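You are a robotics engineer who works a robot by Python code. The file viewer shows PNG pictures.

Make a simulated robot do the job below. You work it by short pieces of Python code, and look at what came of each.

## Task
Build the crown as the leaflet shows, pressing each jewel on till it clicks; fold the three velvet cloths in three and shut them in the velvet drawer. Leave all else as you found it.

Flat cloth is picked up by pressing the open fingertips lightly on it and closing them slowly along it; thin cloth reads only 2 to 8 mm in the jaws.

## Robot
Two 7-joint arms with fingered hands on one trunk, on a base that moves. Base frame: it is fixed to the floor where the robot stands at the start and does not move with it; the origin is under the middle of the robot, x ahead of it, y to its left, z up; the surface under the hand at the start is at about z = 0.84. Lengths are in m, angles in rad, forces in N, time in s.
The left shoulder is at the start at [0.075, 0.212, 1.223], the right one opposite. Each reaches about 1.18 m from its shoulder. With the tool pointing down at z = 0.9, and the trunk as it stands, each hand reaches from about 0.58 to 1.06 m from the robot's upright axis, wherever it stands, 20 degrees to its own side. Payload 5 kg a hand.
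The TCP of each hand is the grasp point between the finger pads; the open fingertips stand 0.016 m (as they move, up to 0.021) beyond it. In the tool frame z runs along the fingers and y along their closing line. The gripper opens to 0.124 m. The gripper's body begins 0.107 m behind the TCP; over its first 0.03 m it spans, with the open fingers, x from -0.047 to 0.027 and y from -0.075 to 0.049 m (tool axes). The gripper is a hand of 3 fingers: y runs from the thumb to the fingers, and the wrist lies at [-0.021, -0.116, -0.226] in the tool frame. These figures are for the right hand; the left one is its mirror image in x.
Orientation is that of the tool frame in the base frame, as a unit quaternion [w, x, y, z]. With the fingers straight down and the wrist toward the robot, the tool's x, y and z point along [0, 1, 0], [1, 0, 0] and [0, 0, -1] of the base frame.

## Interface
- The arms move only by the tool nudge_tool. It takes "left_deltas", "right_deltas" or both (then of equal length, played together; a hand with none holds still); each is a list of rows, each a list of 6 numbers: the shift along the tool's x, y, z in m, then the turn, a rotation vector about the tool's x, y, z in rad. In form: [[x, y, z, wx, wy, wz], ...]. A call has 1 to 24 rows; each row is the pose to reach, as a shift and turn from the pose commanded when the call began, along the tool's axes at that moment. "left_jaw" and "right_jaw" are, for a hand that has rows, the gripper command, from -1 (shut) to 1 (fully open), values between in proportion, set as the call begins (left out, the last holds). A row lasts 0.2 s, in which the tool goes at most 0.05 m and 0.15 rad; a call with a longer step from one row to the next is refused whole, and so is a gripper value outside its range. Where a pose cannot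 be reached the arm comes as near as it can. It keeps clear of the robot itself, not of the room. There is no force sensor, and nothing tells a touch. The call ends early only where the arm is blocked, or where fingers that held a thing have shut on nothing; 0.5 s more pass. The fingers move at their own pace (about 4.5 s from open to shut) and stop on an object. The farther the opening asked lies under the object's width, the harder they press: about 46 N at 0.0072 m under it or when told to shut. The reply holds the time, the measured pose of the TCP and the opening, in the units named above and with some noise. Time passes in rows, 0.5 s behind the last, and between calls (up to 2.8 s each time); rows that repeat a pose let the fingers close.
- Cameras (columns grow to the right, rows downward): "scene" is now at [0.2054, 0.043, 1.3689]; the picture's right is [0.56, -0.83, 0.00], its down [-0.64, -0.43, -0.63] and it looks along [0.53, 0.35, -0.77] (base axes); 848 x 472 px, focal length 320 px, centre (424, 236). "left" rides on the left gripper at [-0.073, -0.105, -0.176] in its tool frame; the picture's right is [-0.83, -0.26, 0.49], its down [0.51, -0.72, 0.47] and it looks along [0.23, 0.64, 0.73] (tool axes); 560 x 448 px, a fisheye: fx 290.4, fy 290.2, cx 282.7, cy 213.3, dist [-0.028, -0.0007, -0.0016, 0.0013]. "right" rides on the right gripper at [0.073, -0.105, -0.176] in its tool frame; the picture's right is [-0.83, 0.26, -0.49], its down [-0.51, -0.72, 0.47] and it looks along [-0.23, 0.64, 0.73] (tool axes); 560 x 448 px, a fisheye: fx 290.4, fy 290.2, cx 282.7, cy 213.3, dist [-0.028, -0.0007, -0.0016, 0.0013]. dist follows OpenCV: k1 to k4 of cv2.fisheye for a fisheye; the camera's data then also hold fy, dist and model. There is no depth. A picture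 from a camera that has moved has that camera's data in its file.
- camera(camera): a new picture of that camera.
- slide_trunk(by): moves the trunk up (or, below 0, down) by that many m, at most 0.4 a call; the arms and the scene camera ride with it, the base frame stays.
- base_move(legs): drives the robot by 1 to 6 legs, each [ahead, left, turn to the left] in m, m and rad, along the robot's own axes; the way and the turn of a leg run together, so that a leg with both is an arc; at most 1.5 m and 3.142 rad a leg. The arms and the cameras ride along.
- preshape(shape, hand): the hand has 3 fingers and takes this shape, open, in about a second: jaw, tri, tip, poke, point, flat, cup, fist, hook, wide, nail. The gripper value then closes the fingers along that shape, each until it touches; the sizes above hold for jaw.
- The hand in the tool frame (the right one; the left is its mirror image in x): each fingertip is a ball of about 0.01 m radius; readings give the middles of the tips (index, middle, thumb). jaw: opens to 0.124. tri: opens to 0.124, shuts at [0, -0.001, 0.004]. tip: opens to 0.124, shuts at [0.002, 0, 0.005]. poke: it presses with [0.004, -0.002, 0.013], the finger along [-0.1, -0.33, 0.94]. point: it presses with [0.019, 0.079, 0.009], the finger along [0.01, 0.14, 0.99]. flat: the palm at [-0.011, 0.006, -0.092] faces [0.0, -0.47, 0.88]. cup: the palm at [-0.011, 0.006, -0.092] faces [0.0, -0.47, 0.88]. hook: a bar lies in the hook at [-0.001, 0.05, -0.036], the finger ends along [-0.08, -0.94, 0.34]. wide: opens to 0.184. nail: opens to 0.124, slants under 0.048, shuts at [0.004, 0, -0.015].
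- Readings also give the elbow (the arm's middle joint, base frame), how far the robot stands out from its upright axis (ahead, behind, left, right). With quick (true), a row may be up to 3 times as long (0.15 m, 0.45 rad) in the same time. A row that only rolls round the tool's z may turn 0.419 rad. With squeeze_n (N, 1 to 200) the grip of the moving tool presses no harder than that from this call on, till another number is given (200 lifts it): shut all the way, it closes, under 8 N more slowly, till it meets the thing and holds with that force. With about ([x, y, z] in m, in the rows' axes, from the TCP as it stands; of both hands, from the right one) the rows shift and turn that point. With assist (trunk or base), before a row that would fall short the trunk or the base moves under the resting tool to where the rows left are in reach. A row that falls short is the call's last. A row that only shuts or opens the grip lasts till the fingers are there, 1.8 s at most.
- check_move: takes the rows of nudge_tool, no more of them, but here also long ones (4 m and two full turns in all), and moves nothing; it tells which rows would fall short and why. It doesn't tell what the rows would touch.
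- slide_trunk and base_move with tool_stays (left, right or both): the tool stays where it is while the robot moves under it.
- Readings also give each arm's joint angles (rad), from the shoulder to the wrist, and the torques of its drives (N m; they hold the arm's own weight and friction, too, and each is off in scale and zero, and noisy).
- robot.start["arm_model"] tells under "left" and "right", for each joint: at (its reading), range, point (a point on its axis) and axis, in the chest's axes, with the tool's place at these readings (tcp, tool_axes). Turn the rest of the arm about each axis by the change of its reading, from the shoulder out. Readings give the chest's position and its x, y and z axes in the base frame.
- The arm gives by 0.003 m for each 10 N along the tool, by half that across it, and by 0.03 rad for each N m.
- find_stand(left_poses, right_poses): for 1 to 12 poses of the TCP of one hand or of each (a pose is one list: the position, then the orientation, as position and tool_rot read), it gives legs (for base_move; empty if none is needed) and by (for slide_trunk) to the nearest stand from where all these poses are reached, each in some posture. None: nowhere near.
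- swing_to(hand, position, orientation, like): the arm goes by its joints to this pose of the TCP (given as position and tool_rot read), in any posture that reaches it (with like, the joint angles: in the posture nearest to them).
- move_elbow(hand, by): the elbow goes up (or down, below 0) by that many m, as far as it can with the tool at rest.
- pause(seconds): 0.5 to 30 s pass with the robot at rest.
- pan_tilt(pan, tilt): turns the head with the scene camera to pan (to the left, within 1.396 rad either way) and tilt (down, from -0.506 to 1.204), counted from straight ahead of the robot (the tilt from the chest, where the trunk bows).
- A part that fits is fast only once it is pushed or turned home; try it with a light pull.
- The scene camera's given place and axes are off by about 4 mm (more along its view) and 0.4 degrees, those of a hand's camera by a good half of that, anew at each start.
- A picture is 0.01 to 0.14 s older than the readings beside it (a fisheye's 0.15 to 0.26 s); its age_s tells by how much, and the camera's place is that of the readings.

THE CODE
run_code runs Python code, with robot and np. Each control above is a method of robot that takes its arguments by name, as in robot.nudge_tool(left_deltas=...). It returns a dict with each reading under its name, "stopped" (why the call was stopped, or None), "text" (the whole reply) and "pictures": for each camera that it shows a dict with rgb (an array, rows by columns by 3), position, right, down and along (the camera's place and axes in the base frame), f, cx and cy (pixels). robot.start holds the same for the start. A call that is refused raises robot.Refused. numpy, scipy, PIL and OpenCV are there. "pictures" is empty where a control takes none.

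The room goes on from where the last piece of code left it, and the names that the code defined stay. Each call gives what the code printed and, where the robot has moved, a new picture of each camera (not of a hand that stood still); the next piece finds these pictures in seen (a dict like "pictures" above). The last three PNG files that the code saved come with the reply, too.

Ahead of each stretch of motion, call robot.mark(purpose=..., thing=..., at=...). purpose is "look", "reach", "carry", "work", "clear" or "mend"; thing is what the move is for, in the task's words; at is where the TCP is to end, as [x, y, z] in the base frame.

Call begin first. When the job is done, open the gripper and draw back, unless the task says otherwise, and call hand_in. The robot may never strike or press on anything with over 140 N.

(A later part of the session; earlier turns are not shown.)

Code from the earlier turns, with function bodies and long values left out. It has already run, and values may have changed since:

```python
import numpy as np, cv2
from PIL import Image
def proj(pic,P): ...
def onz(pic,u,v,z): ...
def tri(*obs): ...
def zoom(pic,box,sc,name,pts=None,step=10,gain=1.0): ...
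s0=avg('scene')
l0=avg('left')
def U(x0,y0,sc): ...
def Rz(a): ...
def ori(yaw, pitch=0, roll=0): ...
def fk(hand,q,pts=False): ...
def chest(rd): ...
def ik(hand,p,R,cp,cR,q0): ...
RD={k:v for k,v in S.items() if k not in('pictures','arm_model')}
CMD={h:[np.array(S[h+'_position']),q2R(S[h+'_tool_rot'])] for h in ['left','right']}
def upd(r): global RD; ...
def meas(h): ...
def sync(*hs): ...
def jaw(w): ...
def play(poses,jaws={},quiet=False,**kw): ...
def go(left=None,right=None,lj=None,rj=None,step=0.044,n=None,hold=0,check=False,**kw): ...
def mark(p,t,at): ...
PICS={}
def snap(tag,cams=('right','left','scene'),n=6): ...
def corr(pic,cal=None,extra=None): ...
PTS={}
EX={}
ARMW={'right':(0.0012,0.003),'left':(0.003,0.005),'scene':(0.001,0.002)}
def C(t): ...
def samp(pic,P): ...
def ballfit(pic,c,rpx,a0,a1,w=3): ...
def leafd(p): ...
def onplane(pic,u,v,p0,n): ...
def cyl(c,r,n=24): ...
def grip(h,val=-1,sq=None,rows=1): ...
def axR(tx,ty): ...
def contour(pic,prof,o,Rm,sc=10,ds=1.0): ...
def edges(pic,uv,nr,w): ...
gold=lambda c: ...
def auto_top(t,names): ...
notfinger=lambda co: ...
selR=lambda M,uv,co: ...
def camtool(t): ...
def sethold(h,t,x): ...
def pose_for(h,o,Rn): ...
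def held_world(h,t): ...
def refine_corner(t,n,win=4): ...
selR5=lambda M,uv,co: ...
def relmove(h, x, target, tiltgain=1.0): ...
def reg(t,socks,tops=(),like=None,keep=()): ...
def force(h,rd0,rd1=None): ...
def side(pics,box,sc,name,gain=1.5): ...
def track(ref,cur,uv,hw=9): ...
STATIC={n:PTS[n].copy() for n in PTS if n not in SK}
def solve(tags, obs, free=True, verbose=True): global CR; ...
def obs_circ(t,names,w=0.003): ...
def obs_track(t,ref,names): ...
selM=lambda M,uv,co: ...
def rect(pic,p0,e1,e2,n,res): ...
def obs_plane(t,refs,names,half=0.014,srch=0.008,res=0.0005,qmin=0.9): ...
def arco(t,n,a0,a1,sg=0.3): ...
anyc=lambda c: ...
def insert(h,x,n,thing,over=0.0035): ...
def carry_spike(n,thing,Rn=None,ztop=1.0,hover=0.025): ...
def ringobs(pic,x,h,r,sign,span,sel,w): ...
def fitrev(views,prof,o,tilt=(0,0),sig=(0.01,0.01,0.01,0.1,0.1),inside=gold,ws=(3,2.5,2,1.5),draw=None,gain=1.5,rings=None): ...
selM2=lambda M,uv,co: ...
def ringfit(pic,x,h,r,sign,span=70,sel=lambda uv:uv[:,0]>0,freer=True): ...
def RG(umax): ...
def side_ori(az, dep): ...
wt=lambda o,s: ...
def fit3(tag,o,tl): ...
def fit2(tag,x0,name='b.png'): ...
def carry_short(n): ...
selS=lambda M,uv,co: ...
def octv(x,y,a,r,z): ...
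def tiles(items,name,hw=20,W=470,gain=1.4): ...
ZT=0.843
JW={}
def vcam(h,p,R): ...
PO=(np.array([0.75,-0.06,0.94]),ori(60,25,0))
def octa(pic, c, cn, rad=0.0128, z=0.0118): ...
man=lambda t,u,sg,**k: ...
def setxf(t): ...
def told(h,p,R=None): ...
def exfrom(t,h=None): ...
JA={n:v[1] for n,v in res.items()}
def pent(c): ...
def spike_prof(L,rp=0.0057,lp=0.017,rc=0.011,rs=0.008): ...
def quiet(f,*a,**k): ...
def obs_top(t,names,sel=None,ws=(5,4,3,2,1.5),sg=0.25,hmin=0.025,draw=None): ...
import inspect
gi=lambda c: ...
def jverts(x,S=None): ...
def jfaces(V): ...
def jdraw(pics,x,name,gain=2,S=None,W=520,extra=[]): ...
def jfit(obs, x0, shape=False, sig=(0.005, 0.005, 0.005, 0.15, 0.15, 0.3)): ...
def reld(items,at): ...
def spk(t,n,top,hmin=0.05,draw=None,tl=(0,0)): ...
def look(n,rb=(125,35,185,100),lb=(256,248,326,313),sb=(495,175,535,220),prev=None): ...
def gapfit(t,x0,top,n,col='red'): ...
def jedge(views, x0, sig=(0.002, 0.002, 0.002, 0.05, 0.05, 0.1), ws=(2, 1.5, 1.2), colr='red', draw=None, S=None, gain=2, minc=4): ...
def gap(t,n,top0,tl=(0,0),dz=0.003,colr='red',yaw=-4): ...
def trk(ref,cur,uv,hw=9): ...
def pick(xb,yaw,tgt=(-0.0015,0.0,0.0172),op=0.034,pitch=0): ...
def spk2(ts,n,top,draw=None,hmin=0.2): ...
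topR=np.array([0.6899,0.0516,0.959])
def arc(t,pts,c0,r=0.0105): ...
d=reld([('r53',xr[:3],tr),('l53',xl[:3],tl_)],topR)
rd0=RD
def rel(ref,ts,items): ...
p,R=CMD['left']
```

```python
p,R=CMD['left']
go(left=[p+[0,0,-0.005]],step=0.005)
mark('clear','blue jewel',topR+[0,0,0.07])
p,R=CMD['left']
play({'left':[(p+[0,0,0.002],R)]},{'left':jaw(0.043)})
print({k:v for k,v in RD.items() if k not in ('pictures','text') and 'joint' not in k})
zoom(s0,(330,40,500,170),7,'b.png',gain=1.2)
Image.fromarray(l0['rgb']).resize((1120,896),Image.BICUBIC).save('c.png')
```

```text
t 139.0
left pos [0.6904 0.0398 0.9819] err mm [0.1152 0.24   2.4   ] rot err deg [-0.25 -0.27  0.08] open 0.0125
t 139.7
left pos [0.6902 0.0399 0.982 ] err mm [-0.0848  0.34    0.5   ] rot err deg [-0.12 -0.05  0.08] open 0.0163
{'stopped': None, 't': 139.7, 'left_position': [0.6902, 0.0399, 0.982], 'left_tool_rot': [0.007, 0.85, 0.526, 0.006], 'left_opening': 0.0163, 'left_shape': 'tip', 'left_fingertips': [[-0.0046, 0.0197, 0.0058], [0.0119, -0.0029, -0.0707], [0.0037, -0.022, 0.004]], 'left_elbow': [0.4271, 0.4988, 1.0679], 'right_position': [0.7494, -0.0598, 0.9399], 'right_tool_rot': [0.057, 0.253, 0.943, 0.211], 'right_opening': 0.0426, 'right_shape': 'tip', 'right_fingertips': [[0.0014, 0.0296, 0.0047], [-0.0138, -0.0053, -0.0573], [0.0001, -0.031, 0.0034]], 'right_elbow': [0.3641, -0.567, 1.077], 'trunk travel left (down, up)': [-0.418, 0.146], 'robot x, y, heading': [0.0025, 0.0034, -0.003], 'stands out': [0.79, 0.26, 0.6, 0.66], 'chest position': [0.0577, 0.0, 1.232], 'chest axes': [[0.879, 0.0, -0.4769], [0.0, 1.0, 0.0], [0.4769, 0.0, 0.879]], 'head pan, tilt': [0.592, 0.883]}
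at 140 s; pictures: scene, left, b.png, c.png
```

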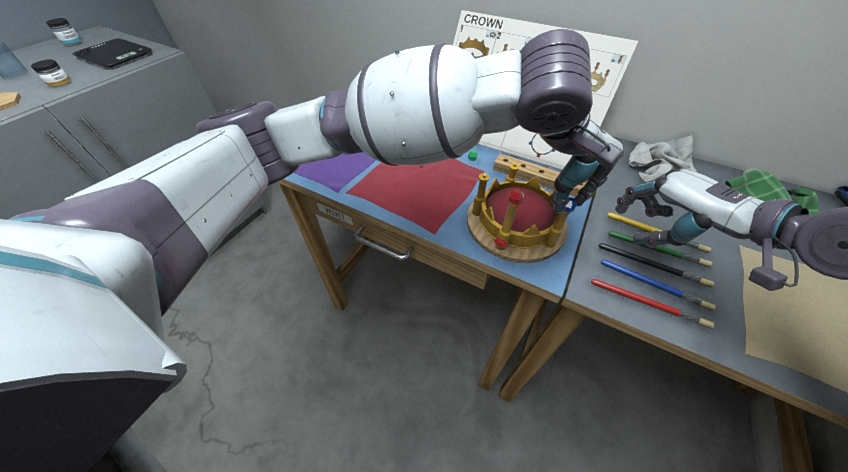

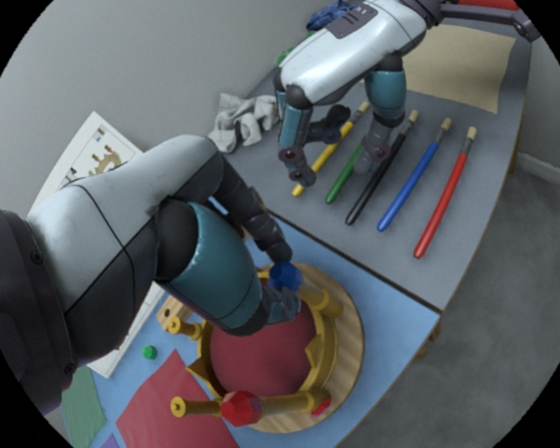

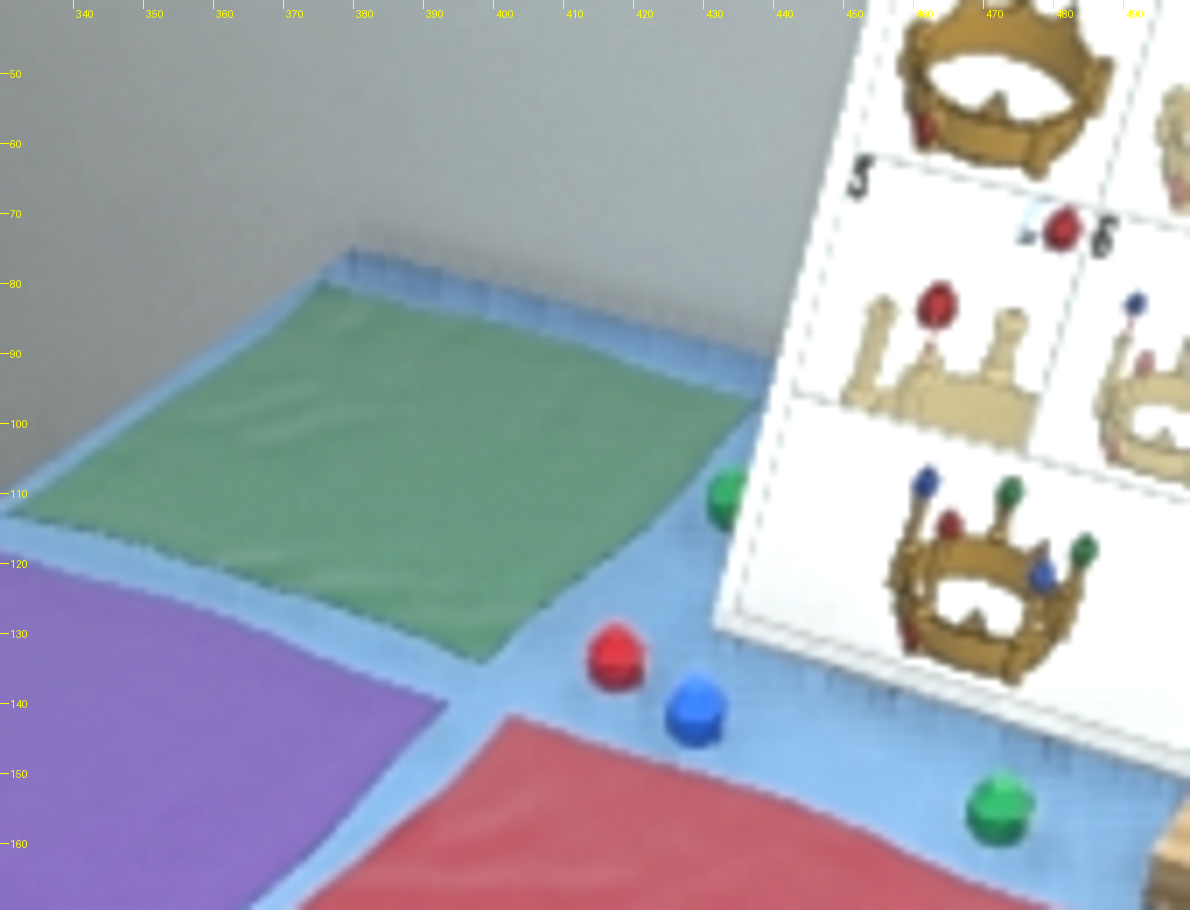

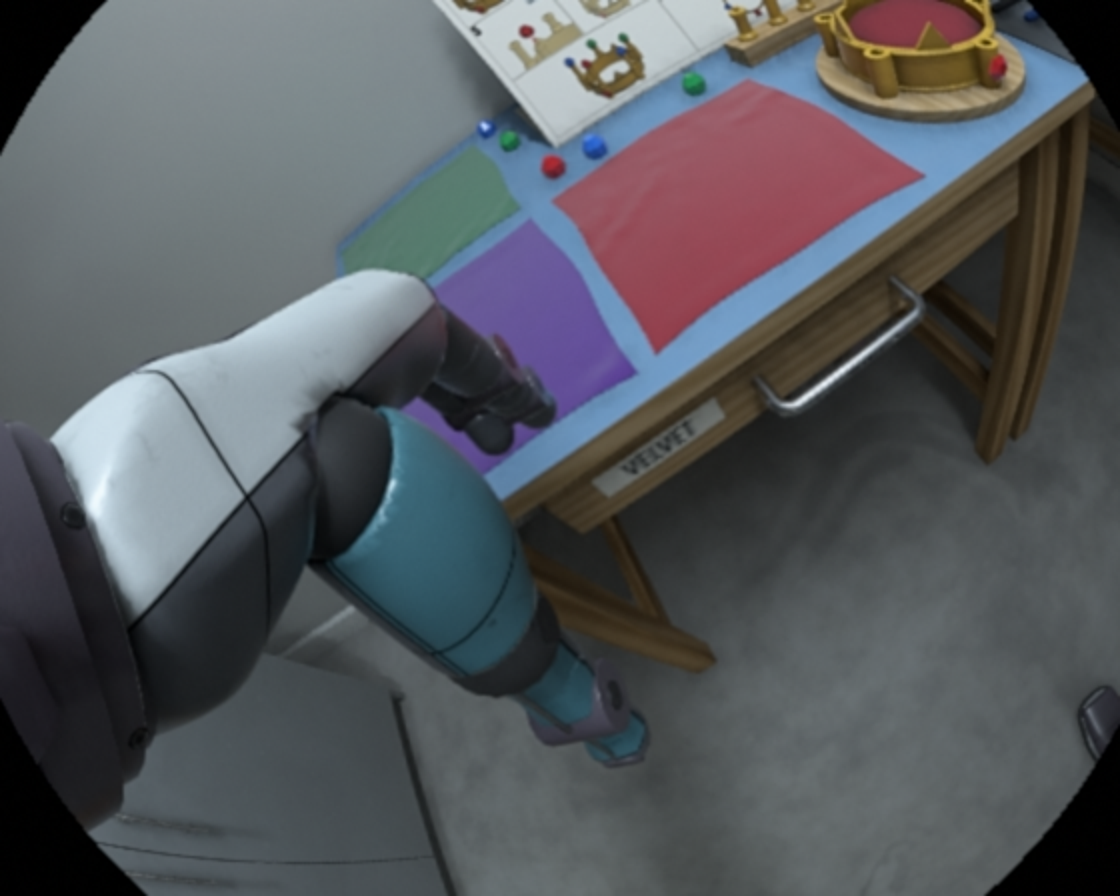

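```python
look(57,rb=(150,110,240,225),sb=(540,185,590,245))
S=C('s51') if 's51' in EX else corr(s51,None,EX['s43'])
for nm,uv,z in (('cab floor far',(265,210),0),('cab floor near',(140,314),0),('leg L',(341,309),0),('leg R',(484,388),0),('leg R2',(505,400),0),('counter corner',(184,52),0.9),('counter near',(0,124),0.9)):
    print(nm,onz(S,*uv,z).round(3))
L0=C('l0')
for nm,uv in (('blue2',(243,64.5)),('green2',(255,70.5)),('red',(276.5,83.3)),('blue1',(297,73))): print(nm,onz(L0,*uv,ZT+0.011))
print('green2 s0',onz(C('s0'),434.3,110.7,ZT+0.011))
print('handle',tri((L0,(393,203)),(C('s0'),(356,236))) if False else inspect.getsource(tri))
```

```text
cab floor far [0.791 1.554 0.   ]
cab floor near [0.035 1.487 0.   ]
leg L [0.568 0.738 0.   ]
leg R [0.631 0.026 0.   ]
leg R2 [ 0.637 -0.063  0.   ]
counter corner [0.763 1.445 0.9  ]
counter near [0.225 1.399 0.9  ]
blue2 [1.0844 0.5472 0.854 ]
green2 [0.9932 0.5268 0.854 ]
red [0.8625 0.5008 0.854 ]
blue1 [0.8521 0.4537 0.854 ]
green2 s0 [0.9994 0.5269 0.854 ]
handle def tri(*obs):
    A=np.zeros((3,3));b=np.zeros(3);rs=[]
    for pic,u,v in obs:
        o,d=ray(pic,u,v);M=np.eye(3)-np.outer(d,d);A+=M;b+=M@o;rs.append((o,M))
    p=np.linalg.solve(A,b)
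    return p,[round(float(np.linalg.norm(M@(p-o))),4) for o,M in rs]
at 140 s; pictures: a.png
```

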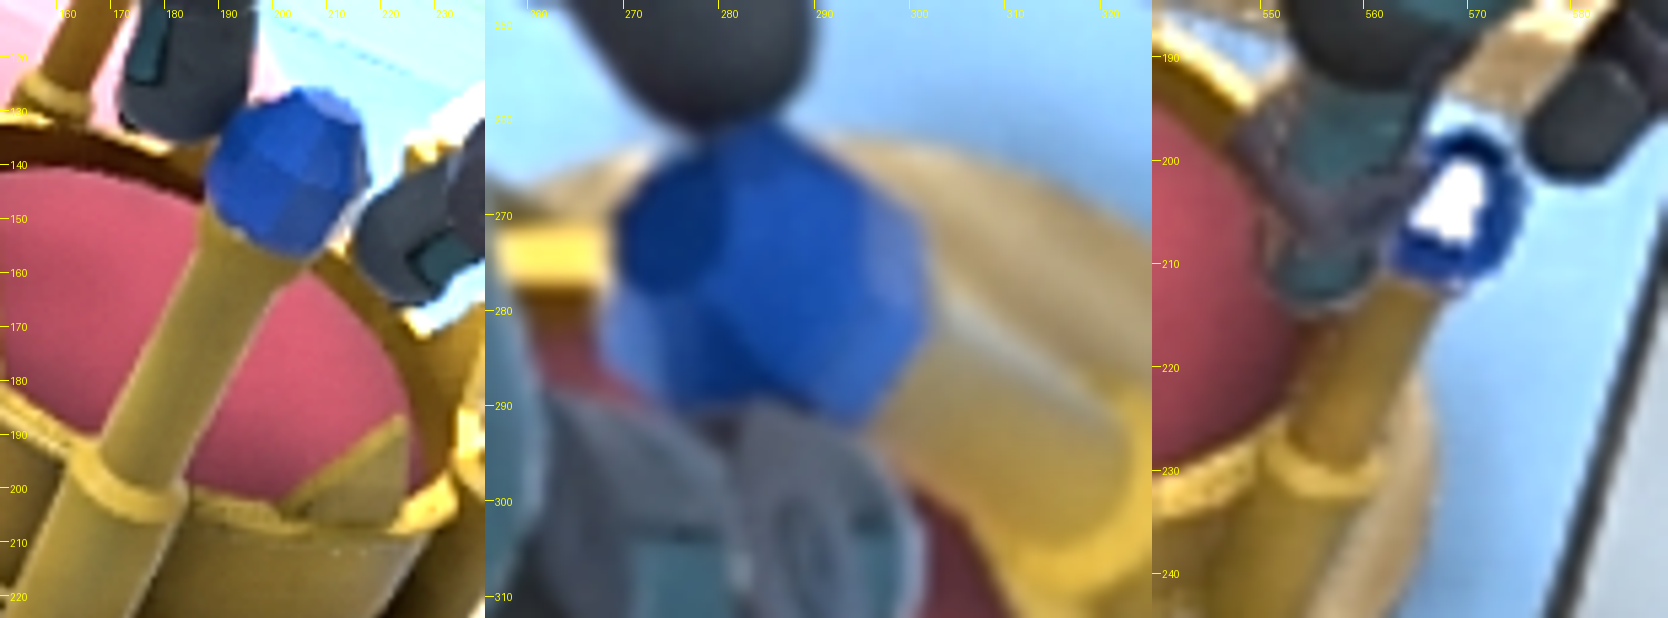

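```python
print('feet',onz(C('l43'),533,372,0.03),onz(C('l43'),500,420,0.03))
for uv in ((380,75),(440,91),(410,83)): print('far edge',onz(C('s0'),*uv,ZT))
print('far edge r',onz(S,610,135,ZT), 'l0',onz(L0,239,66,ZT),onz(L0,169,122,ZT),onz(L0,255,54,ZT))
print('handle',tri((L0,393,203),(C('s0'),356,236)),tri((L0,459,152),(C('s0'),403,257)))
zoom(l0,(215,35,305,100),13,'a.png',gain=1.3)
am=robot.start['arm_model']['left']; print(am if not isinstance(am,dict) else {k:(v if k!='joints' else [j['range'] for j in v]) for k,v in am.items()})
```

```text
feet [ 0.098  -0.0804  0.03  ] [0.0866 0.133  0.03  ]
far edge [1.1149 0.8353 0.843 ]
far edge [1.1362 0.5906 0.843 ]
far edge [1.1259 0.709  0.843 ]
far edge r [1.191 0.042 0.843] l0 [1.1253 0.5618 0.843 ] [1.1113 0.8308 0.843 ] [1.1347 0.504  0.843 ]
handle (array([0.5284, 0.4487, 0.7712]), [0.0005, 0.0005]) (array([0.5405, 0.3162, 0.7736]), [0.0009, 0.0009])
{'at': [-0.14207, 0.80809, 1.01439, 2.30314, 1.19189, -1.45159, 0.04869], 'range': [[-1.15192, 2.96706], [-0.40143, 2.56563], [-2.56563, 2.56563], [0.03491, 2.51327], [-2.86234, 2.86234], [-2.00713, 2.00713], [-3.00197, 3.00197]], 'point': [[0.02, 0.1279, 0.0], [0.02, 0.2117, 0.0], [0.0059, 0.3155, -0.0982], [-0.0049, 0.5787, -0.3081], [0.0804, 0.6054, -0.1929], [0.2362, 0.5912, 0.0634], [0.2863, 0.5912, 0.0406]], 'axis': [[0.0, -1.0, 0.0], [0.9899, 0.0, -0.1417], [0.0979, -0.7229, 0.6839], [0.7865, -0.3649, -0.4983], [-0.5189, 0.0472, -0.8535], [-0.0204, -0.9989, -0.0428], [-0.9102, 0.0008, 0.4141]], 'slides': [False, False, False, False, False, False, False], 'tcp': [0.4457, 0.5696, -0.0794], 'tool_axes': [[0.0002, 1.0, -0.0015], [0.8785, 0.0005, 0.4777], [0.4777, -0.0014, -0.8785]]}
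at 140 s; pictures: a.png
```

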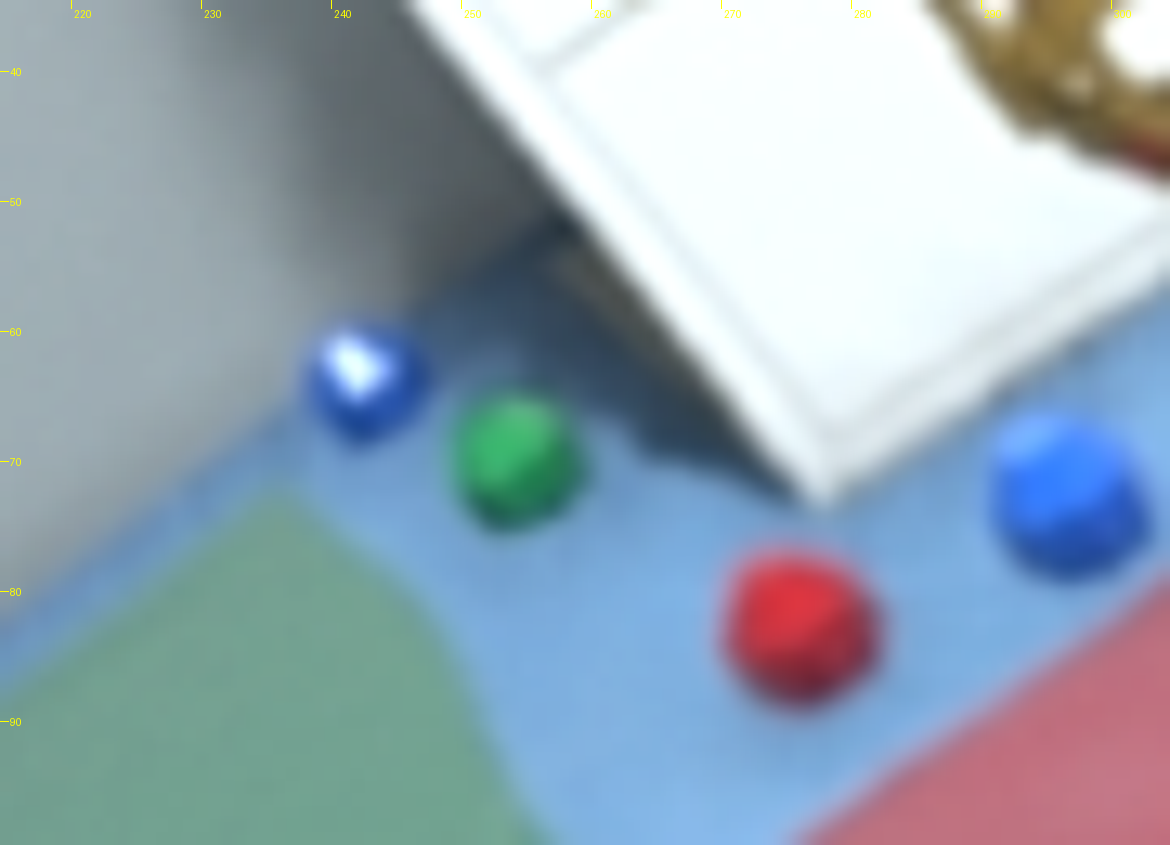

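```python
CP0,CR0=np.array([0.0577,0,1.232]),chest(RD)[1]
def chest_at(b,dz=0): 
    Rb=Rz(b[2]); return np.array([b[0],b[1],dz])+Rb@CP0,Rb@CR0
def tryik(h,p,R,b,q0=None,dz=0,pr=True,nm=''):
    cp,cR=chest_at(b,dz); q0=RD[h+'_joint angles'] if q0 is None else q0
    q,e,er=ik(h,p,R,cp,cR,q0); pp,RR,P,A=fk(h,q,True); el=cp+cR@P[3]; wr=cp+cR@P[5]
    if pr: print(nm,h,np.round(q,2),'err',round(e*1000,1),round(np.degrees(er),1),'elbow',el.round(2),'wrist',wr.round(2))
    return q,e,er
print(ori(-75,0,12)[:,2],ori(-75,0,-12)[:,2])
for b in [(0.12,0.33,0),(0.15,0.35,0),(0.15,0.42,0)]:
    print(b)
    for nm,p,R in [('blue2',[1.092,0.547,0.86],ori(-75,0,12)),('blue2',[1.092,0.547,0.86],ori(-40,5,8)),('green2',[1.0,0.527,0.86],ori(-45)),('L',[0.684,0.215,0.977],ori(-45)),('L',[0.684,0.215,0.977],ori(-65,0,12)),('BL',[0.782,0.1875,0.953],ori(-45)),('BR',[0.785,0.086,0.953],ori(-45))]:
        tryik('left',p,R,b,nm=nm)
    tryik('right',*PO,b,nm='obs')
# outline of the hand in its y-z plane, from the side view
pw,Rw=camtool('l56') ; pic=C('r56')
for nm,uv in (('mcp',(326,55)),('mcp low',(322,72)),('pip',(283,122)),('tip',(232,163)),('back',(315,20)),('thumb',(186,50))):
    print(nm,(Rw.T@(onplane(pic,*uv,pw,Rw[:,0])-pw)).round(3))
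```

```text
[ 0.2008  0.0538 -0.9781] [-0.2008 -0.0538 -0.9781]
(0.12, 0.33, 0)
blue2 left [ 1.61  0.45 -0.8   0.9   1.39 -1.24 -1.19] err 0.0 0.0 elbow [0.6  0.73 1.05] wrist [1.04 0.65 1.09]
blue2 left [ 1.58  0.6  -0.98  1.18  1.17 -0.93 -0.32] err 0.0 0.0 elbow [0.57 0.79 1.05] wrist [0.98 0.63 1.08]
green2 left [ 1.51  0.68 -0.94  1.38  1.27 -1.1  -0.28] err 0.0 0.0 elbow [0.54 0.82 1.03] wrist [0.93 0.62 1.09]
L left [ 1.63  0.47 -1.17  2.2   0.89 -1.49  0.76] err 0.0 0.0 elbow [0.6  0.73 1.05] wrist [0.62 0.31 1.2 ]
L left [ 1.69  0.48 -1.23  2.21  0.92 -1.4   0.41] err 0.0 0.0 elbow [0.61 0.73 1.07] wrist [0.61 0.31 1.2 ]
BL left [ 1.64  0.4  -1.18  1.94  0.89 -1.37  0.6 ] err 0.0 0.0 elbow [0.61 0.7  1.05] wrist [0.72 0.28 1.18]
BR left [ 1.67  0.19 -1.23  1.78  0.83 -1.38  0.65] err 0.0 0.0 elbow [0.64 0.6  1.05] wrist [0.72 0.18 1.18]
obs right [ 1.39  1.51 -1.14  1.86  2.54 -0.7  -1.33] err 0.0 0.0 elbow [ 0.25 -0.36  1.2 ] wrist [ 0.67 -0.24  1.1 ]
(0.15, 0.35, 0)
blue2 left [ 1.56  0.51 -0.83  1.07  1.39 -1.22 -1.08] err 0.0 0.0 elbow [0.61 0.77 1.03] wrist [1.04 0.65 1.09]
blue2 left [ 1.56  0.64 -1.02  1.31  1.12 -0.93 -0.2 ] err 0.0 0.0 elbow [0.59 0.82 1.04] wrist [0.98 0.63 1.08]
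green2 left [ 1.5   0.71 -0.97  1.5   1.24 -1.09 -0.19] err 0.0 0.0 elbow [0.56 0.85 1.03] wrist [0.93 0.62 1.09]
L left [ 1.63  0.42 -1.19  2.24  0.86 -1.54  0.83] err 0.0 0.0 elbow [0.64 0.72 1.04] wrist [0.62 0.31 1.2 ]
L left [ 1.69  0.43 -1.26  2.25  0.88 -1.44  0.48] err 0.0 0.0 elbow [0.65 0.73 1.07] wrist [0.61 0.31 1.2 ]
BL left [ 1.64  0.36 -1.2   1.98  0.86 -1.4   0.67] err 0.0 0.0 elbow [0.65 0.7  1.04] wrist [0.72 0.28 1.18]
BR left [ 1.67  0.16 -1.25  1.82  0.8  -1.41  0.71] err 0.0 0.0 elbow [0.67 0.6  1.05] wrist [0.72 0.18 1.18]
obs right [ 1.51  1.59 -1.3   1.89  2.62 -0.71 -1.42] err 0.0 0.0 elbow [ 0.25 -0.34  1.22] wrist [ 0.67 -0.24  1.1 ]
(0.15, 0.42, 0)
blue2 left [ 1.58  0.45 -0.88  1.09  1.36 -1.18 -0.98] err 0.0 0.0 elbow [0.63 0.81 1.03] wrist [1.04 0.65 1.09]
blue2 left [ 1.59  0.57 -1.08  1.32  1.05 -0.93 -0.08] err 0.0 0.0 elbow [0.61 0.86 1.05] wrist [0.98 0.63 1.08]
green2 left [ 1.53  0.63 -1.03  1.51  1.17 -1.09 -0.07] err 0.0 0.0 elbow [0.58 0.89 1.03] wrist [0.93 0.62 1.09]
L left [ 1.65  0.26 -1.24  2.14  0.81 -1.56  0.87] err 0.0 0.0 elbow [0.66 0.72 1.04] wrist [0.62 0.31 1.2 ]
L left [ 1.72  0.27 -1.3   2.15  0.84 -1.46  0.53] err 0.0 0.0 elbow [0.67 0.73 1.07] wrist [0.61 0.31 1.2 ]
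BL left [ 1.66  0.22 -1.23  1.88  0.82 -1.41  0.71] err 0.0 0.0 elbow [0.67 0.7  1.04] wrist [0.72 0.28 1.18]
BR left [ 1.69  0.02 -1.27  1.68  0.77 -1.4   0.73] err 0.0 0.0 elbow [0.67 0.61 1.06] wrist [0.72 0.18 1.18]
obs right [ 1.55  1.61 -1.34  1.75  2.7  -0.85 -1.53] err 0.0 0.0 elbow [ 0.24 -0.27  1.22] wrist [ 0.67 -0.24  1.1 ]
mcp [ 0.     0.042 -0.108]
mcp low [-0.     0.048 -0.094]
pip [-0.     0.046 -0.039]
tip [-0.     0.029  0.016]
back [ 0.     0.017 -0.127]
thumb [ 0.    -0.057 -0.05 ]
at 140 s; pictures: none, as the robot has not moved
```

```python
p,R=CMD['left']
go(left=[p+[0,0,0.03],p+[0.005,0.005,0.065]],lj=jaw(0.04))
mark('reach','blue jewel',[1.092,0.547,0.86])
r=robot.base_move(legs=[[0.127,0.337,0.0]],tool_stays='right'); upd(r); print(r['text']); sync()
snap(58)
zoom(s58,(430,40,630,200),6,'a.png',gain=1.2)
```

```text
t 141.2
left pos [0.6952 0.0448 1.047 ] err mm [-0.0848  0.24    0.5   ] rot err deg [-0.06 -0.15  0.08] open 0.0426
t: 148.9
left_position: [0.8217, 0.3821, 1.0465]
left_tool_rot: [0.006, 0.852, 0.524, 0.007]
left_opening: 0.0426
left_shape: tip
left_fingertips: [[-0.0017, 0.0293, 0.0049], [0.0126, -0.0047, -0.057], [0.0006, -0.0309, 0.0028]]
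left_joint angles: [1.688, 0.691, -1.0, 2.072, 0.988, -1.501, 0.723]
left_joint torques: [40.29, 2.46, 18.09, 3.24, -0.43, 0.87, -0.28]
left_elbow: [0.571, 0.8321, 1.096]
right_position: [0.7473, -0.0592, 0.9397]
right_tool_rot: [0.055, 0.256, 0.942, 0.21]
right_opening: 0.0426
right_shape: tip
right_fingertips: [[0.0014, 0.0296, 0.0047], [-0.0138, -0.0053, -0.0573], [0.0001, -0.031, 0.0034]]
right_joint angles: [1.121, 1.525, -0.867, 1.862, 2.545, -0.714, -1.337]
right_joint torques: [19.6, 27.21, 19.02, -1.61, 0.32, 1.05, 0.5]
right_elbow: [0.2459, -0.348, 1.1959]
trunk travel left (down, up): [-0.417, 0.147]
robot x, y, heading: [0.1244, 0.3405, -0.002]
stands out: [0.76, 0.26, 0.59, 0.76]
chest position: [0.1846, 0.3405, 1.2315]
chest axes: [[0.8785, -0.004, -0.4777], [0.0046, 1.0, 0.0001], [0.4777, -0.0023, 0.8785]]
head pan, tilt: [0.592, 0.883]
at 149 s; pictures: scene, left, a.png
```

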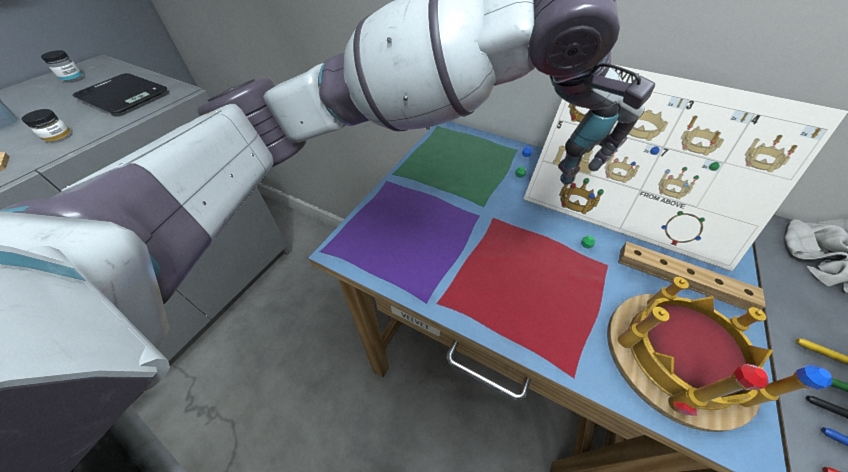

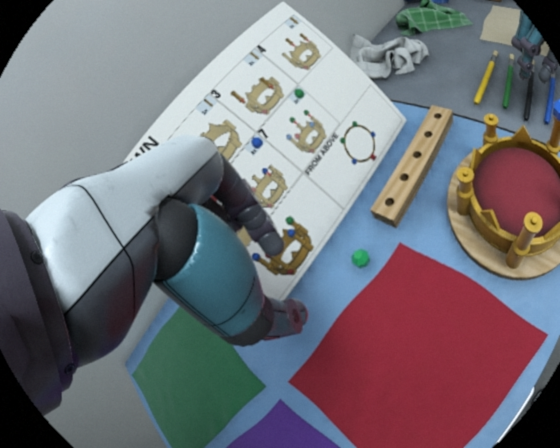

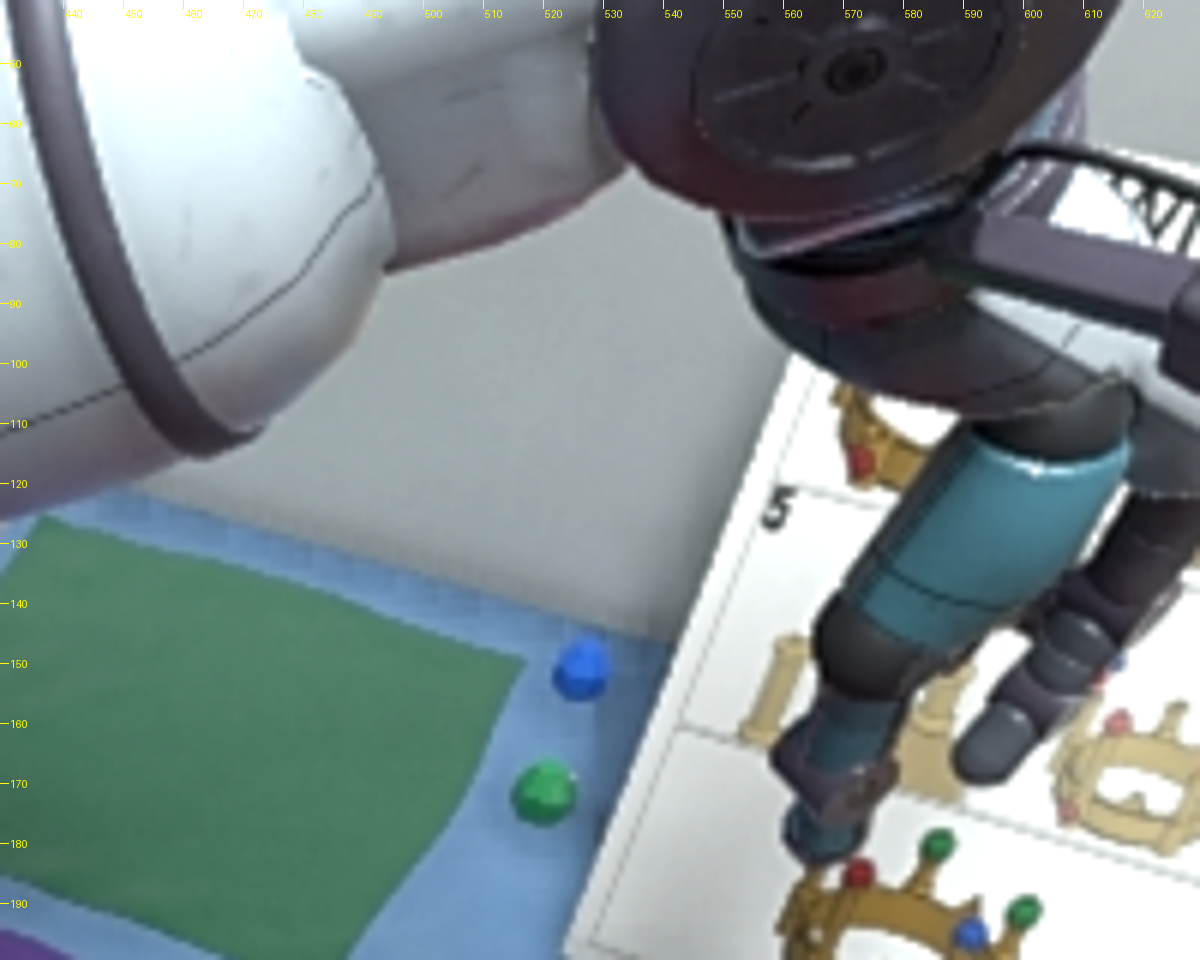

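```python
EX['s58']=EX['s43'].copy(); EX['r58']=EX['r53'].copy(); setxf('l51'); exfrom('l58')
nm=['c1','c2','c3','h1','h2','h3','h4','h5','lbl']
zoom(s58,(400,180,848,440),3.6,'a.png',gain=1.1,pts=[proj(C('s58'),STATIC[n]) for n in nm]+[proj(C('s58'),PTS[n]) for n in ['TL','TBL','TBR']],step=20)
zoom(l58,(270,90,560,400),3.6,'b.png',gain=1.3,pts=[proj(C('l58'),STATIC[n]) for n in nm]+[proj(C('l58'),PTS[n]) for n in ['TL','TBL','TBR']],step=20)
zoom(r58,(70,40,330,280),4.5,'c.png',gain=1.8,pts=[proj(C('r58'),STATIC[n]) for n in nm]+[proj(C('r58'),PTS[n]) for n in ['TL','TBL','TBR']],step=20)
```

```text
at 149 s; pictures: a.png, b.png, c.png
```

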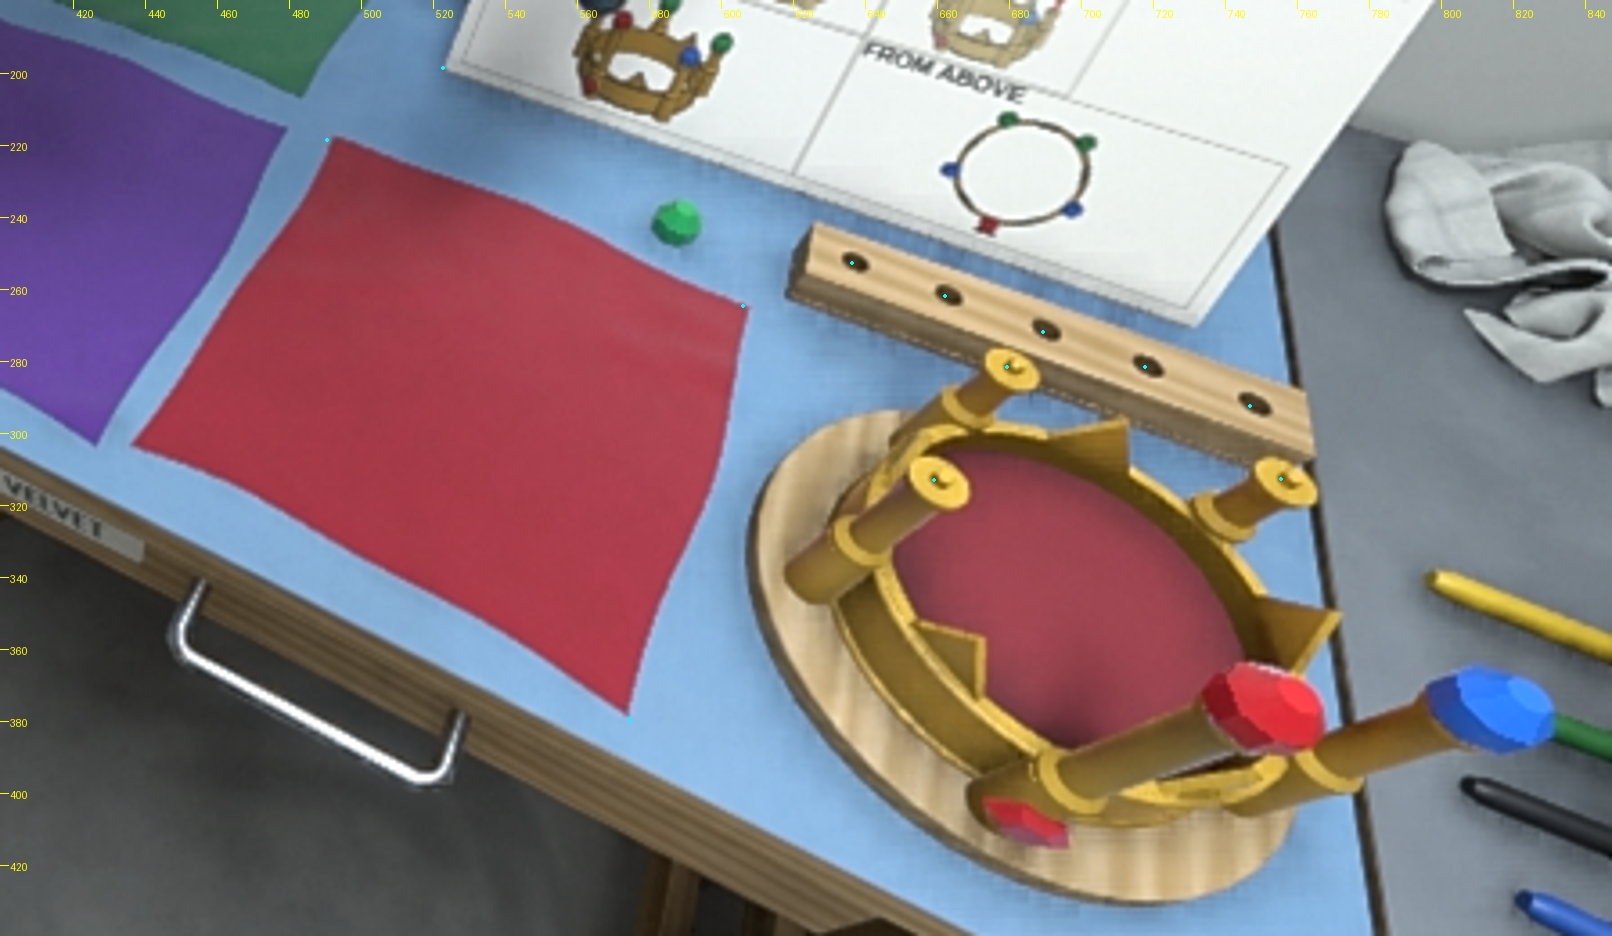

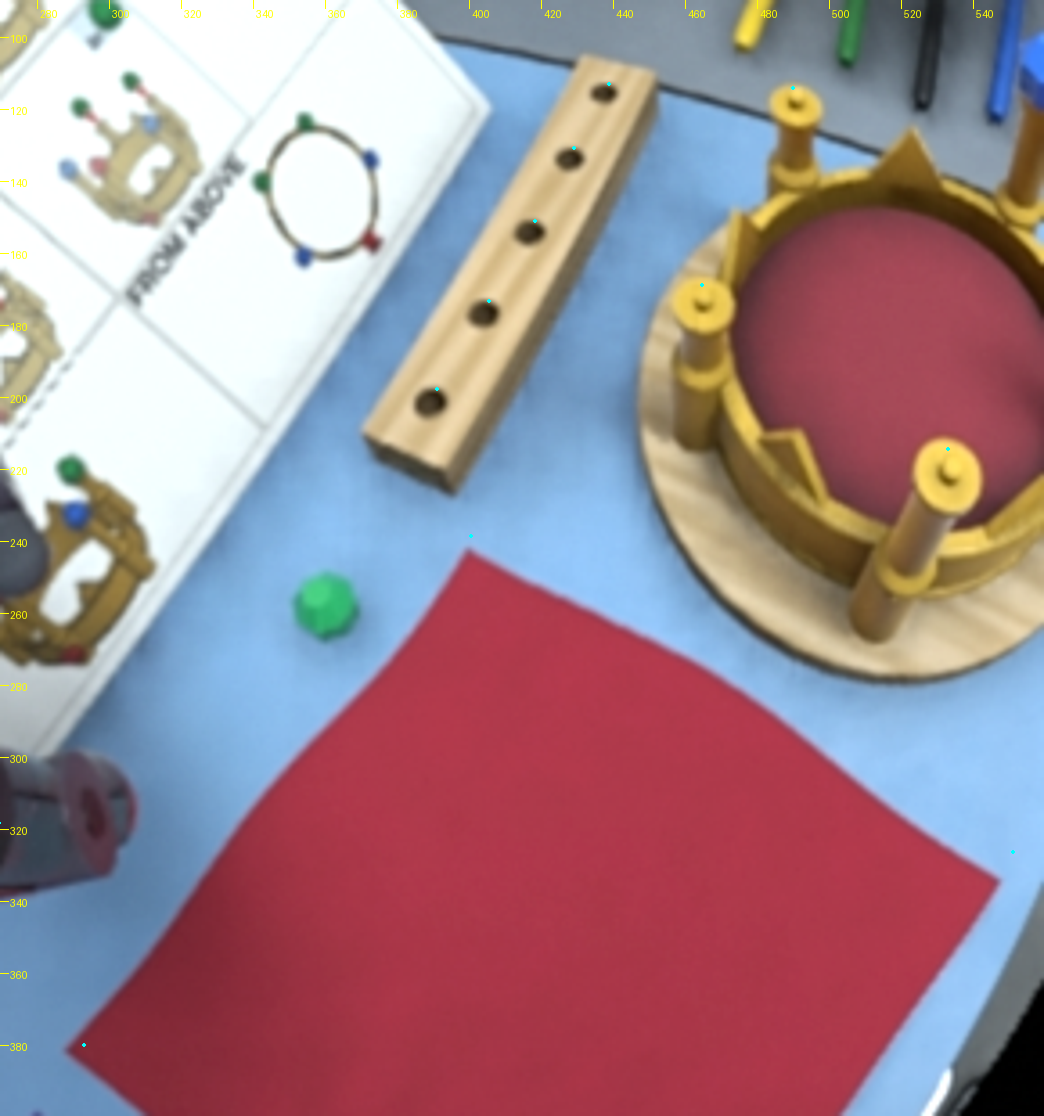

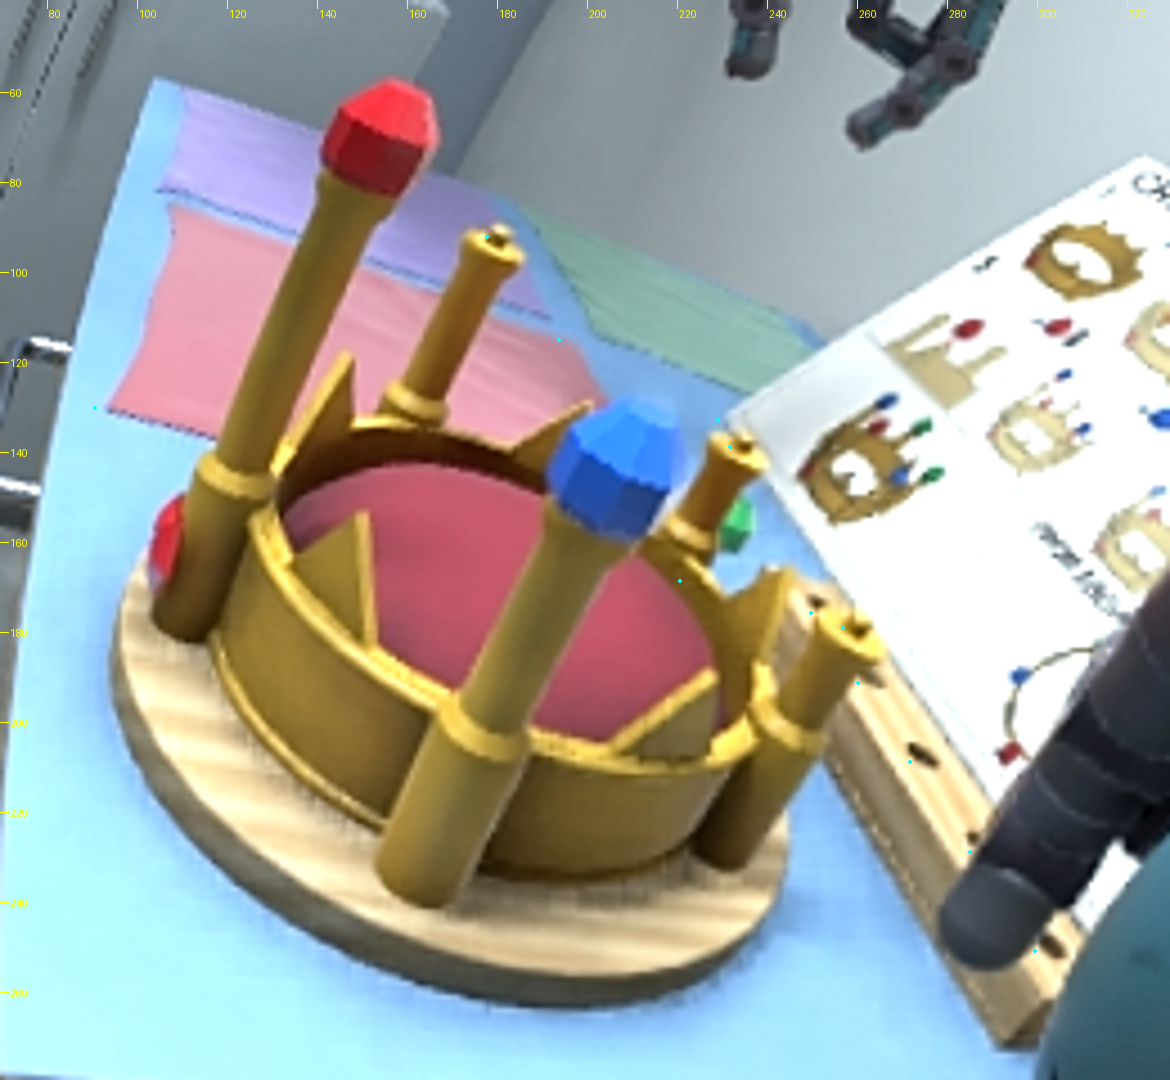

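```python
ob=man('s58',U(400,180,3.6),0.4,h1=(855,262),h2=(948,295),h3=(1046,330),h4=(1148,366),h5=(1254,403),TL=(939,483),TBL=(1012,369),TBR=(1285,482))+man('s58',U(400,180,3.6),0.8,c1=(749,307),c2=(628,717),c3=(333,135),lbl=(446,69))
ob+=man('l58',U(270,90,3.6),0.4,h1=(430,402),h2=(484,314),h3=(530,232),h4=(569,158),h5=(604,93),TL=(947,477),TBL=(702,304),TBR=(796,107))+man('l58',U(270,90,3.6),0.8,c1=(468,548),c2=(1002,881),c3=(64,1049))
ob+=man('r58',U(70,40,4.5),0.4,TL=(495,246),TBL=(737,452),TBR=(850,637),h1=(817,603),h3=(923,755),h5=(1051,946))+man('r58',U(70,40,4.5),0.8,c2=(105,410),lbl=(725,413))
ARMW['scene']=(0.004,0.006)
solve(['s58','l58','r58'],ob,free=True)
S=C('s58')
for k,cn,uv in (('blue2','blue',(526.3,151)),('green2','green',(520,171.6)),('green1','green',(587.5,241))):
    c=np.r_[onz(S,*uv,ZT+0.011)[:2],ZT]; best=[]
    a=octa(S,c,cn)
    xx=jedge([S],np.r_[c,0,0,np.radians(a)],sig=(.003,.003,1e-4,1e-4,1e-4,.2),colr=cn,draw=k+'.png',gain=1.3,minc=2,ws=(1.5,1.2)); JW[k]=xx[:3]; JA[k]=np.degrees(xx[5])
Image.fromarray(np.hstack([np.array(Image.open(k+'.png')) for k in ('blue2','green2','green1')])).save('a.png')
for uv in ((451,121),(500,135),(540,146)): print('far edge',onz(S,*uv,ZT))
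Image.fromarray(s58['rgb']).resize((1696,944),Image.BICUBIC).save('b.png')
```

```text
crown moved [-1.5  -0.87 -0.1 ] ex {'s58': [0.5, 0.6, 2.7, 0.2, 4.1, 1.1], 'l58': [-3.0, 8.1, -1.6, -1.7, 6.4, 33.0], 'r58': [-7.5, -1.3, 5.3, -15.2, 15.6, -3.5]}
res [('s58', 'h5', [-0.2, 0.4]), ('s58', 'TBR', [0.5, -0.1]), ('s58', 'c1', [-0.8, -0.8]), ('s58', 'c2', [1.2, -0.0]), ('s58', 'c3', [-0.8, 1.0]), ('s58', 'lbl', [0.2, -0.8]), ('l58', 'h1', [-0.4, -0.2]), ('l58', 'h2', [-0.5, -0.2]), ('l58', 'h4', [0.4, 0.2]), ('l58', 'h5', [0.6, 0.3]), ('l58', 'TBR', [0.2, -0.9]), ('l58', 'c1', [-1.9, 0.4]), ('l58', 'c2', [-0.8, -1.8]), ('l58', 'c3', [1.5, 1.3]), ('r58', 'TL', [-0.6, -0.2]), ('r58', 'TBR', [0.5, -0.5]), ('r58', 'h1', [1.1, 1.3]), ('r58', 'h3', [-0.5, 0.7]), ('r58', 'h5', [-1.0, -0.1]), ('r58', 'c2', [0.4, 1.7])]
octagon [(0, np.float64(9.3)), (3, np.float64(10.9)), (6, np.float64(10.5)), (9, np.float64(10.7)), (12, np.float64(11.4)), (15, np.float64(12.6)), (18, np.float64(13.2)), (21, np.float64(10.9)), (24, np.float64(10.5)), (27, np.float64(8.7)), (30, np.float64(7.8)), (33, np.float64(7.2)), (36, np.float64(8.5)), (39, np.float64(9.3)), (42, np.float64(9.7))]
jewel [1.0885 0.5477 0.843 ] tilt,yaw [ 0.   0.  36.6] n [23] med 0.18
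octagon [(0, np.float64(9.0)), (3, np.float64(8.1)), (6, np.float64(8.3)), (9, np.float64(7.1)), (12, np.float64(6.8)), (15, np.float64(6.4)), (18, np.float64(6.4)), (21, np.float64(7.6)), (24, np.float64(7.6)), (27, np.float64(8.7)), (30, np.float64(9.3)), (33, np.float64(11.2)), (36, np.float64(11.8)), (39, np.float64(11.6)), (42, np.float64(10.9))]
jewel [0.9995 0.5287 0.843 ] tilt,yaw [ 0.   0.  19.8] n [14] med 0.14
octagon [(0, np.float64(8.7)), (3, np.float64(10.5)), (6, np.float64(11.5)), (9, np.float64(12.4)), (12, np.float64(13.6)), (15, np.float64(13.7)), (18, np.float64(12.7)), (21, np.float64(11.3)), (24, np.float64(8.5)), (27, np.float64(5.6)), (30, np.float64(4.3)), (33, np.float64(4.9)), (36, np.float64(4.6)), (39, np.float64(6.1)), (42, np.float64(6.9))]
jewel [0.8674 0.3233 0.843 ] tilt,yaw [-0.  -0.  32.9] n [27] med 0.14
far edge [1.1175 0.7995 0.843 ]
far edge [1.1324 0.6443 0.843 ]
far edge [1.1455 0.5288 0.843 ]
at 149 s; pictures: green1.png, a.png, b.png
```

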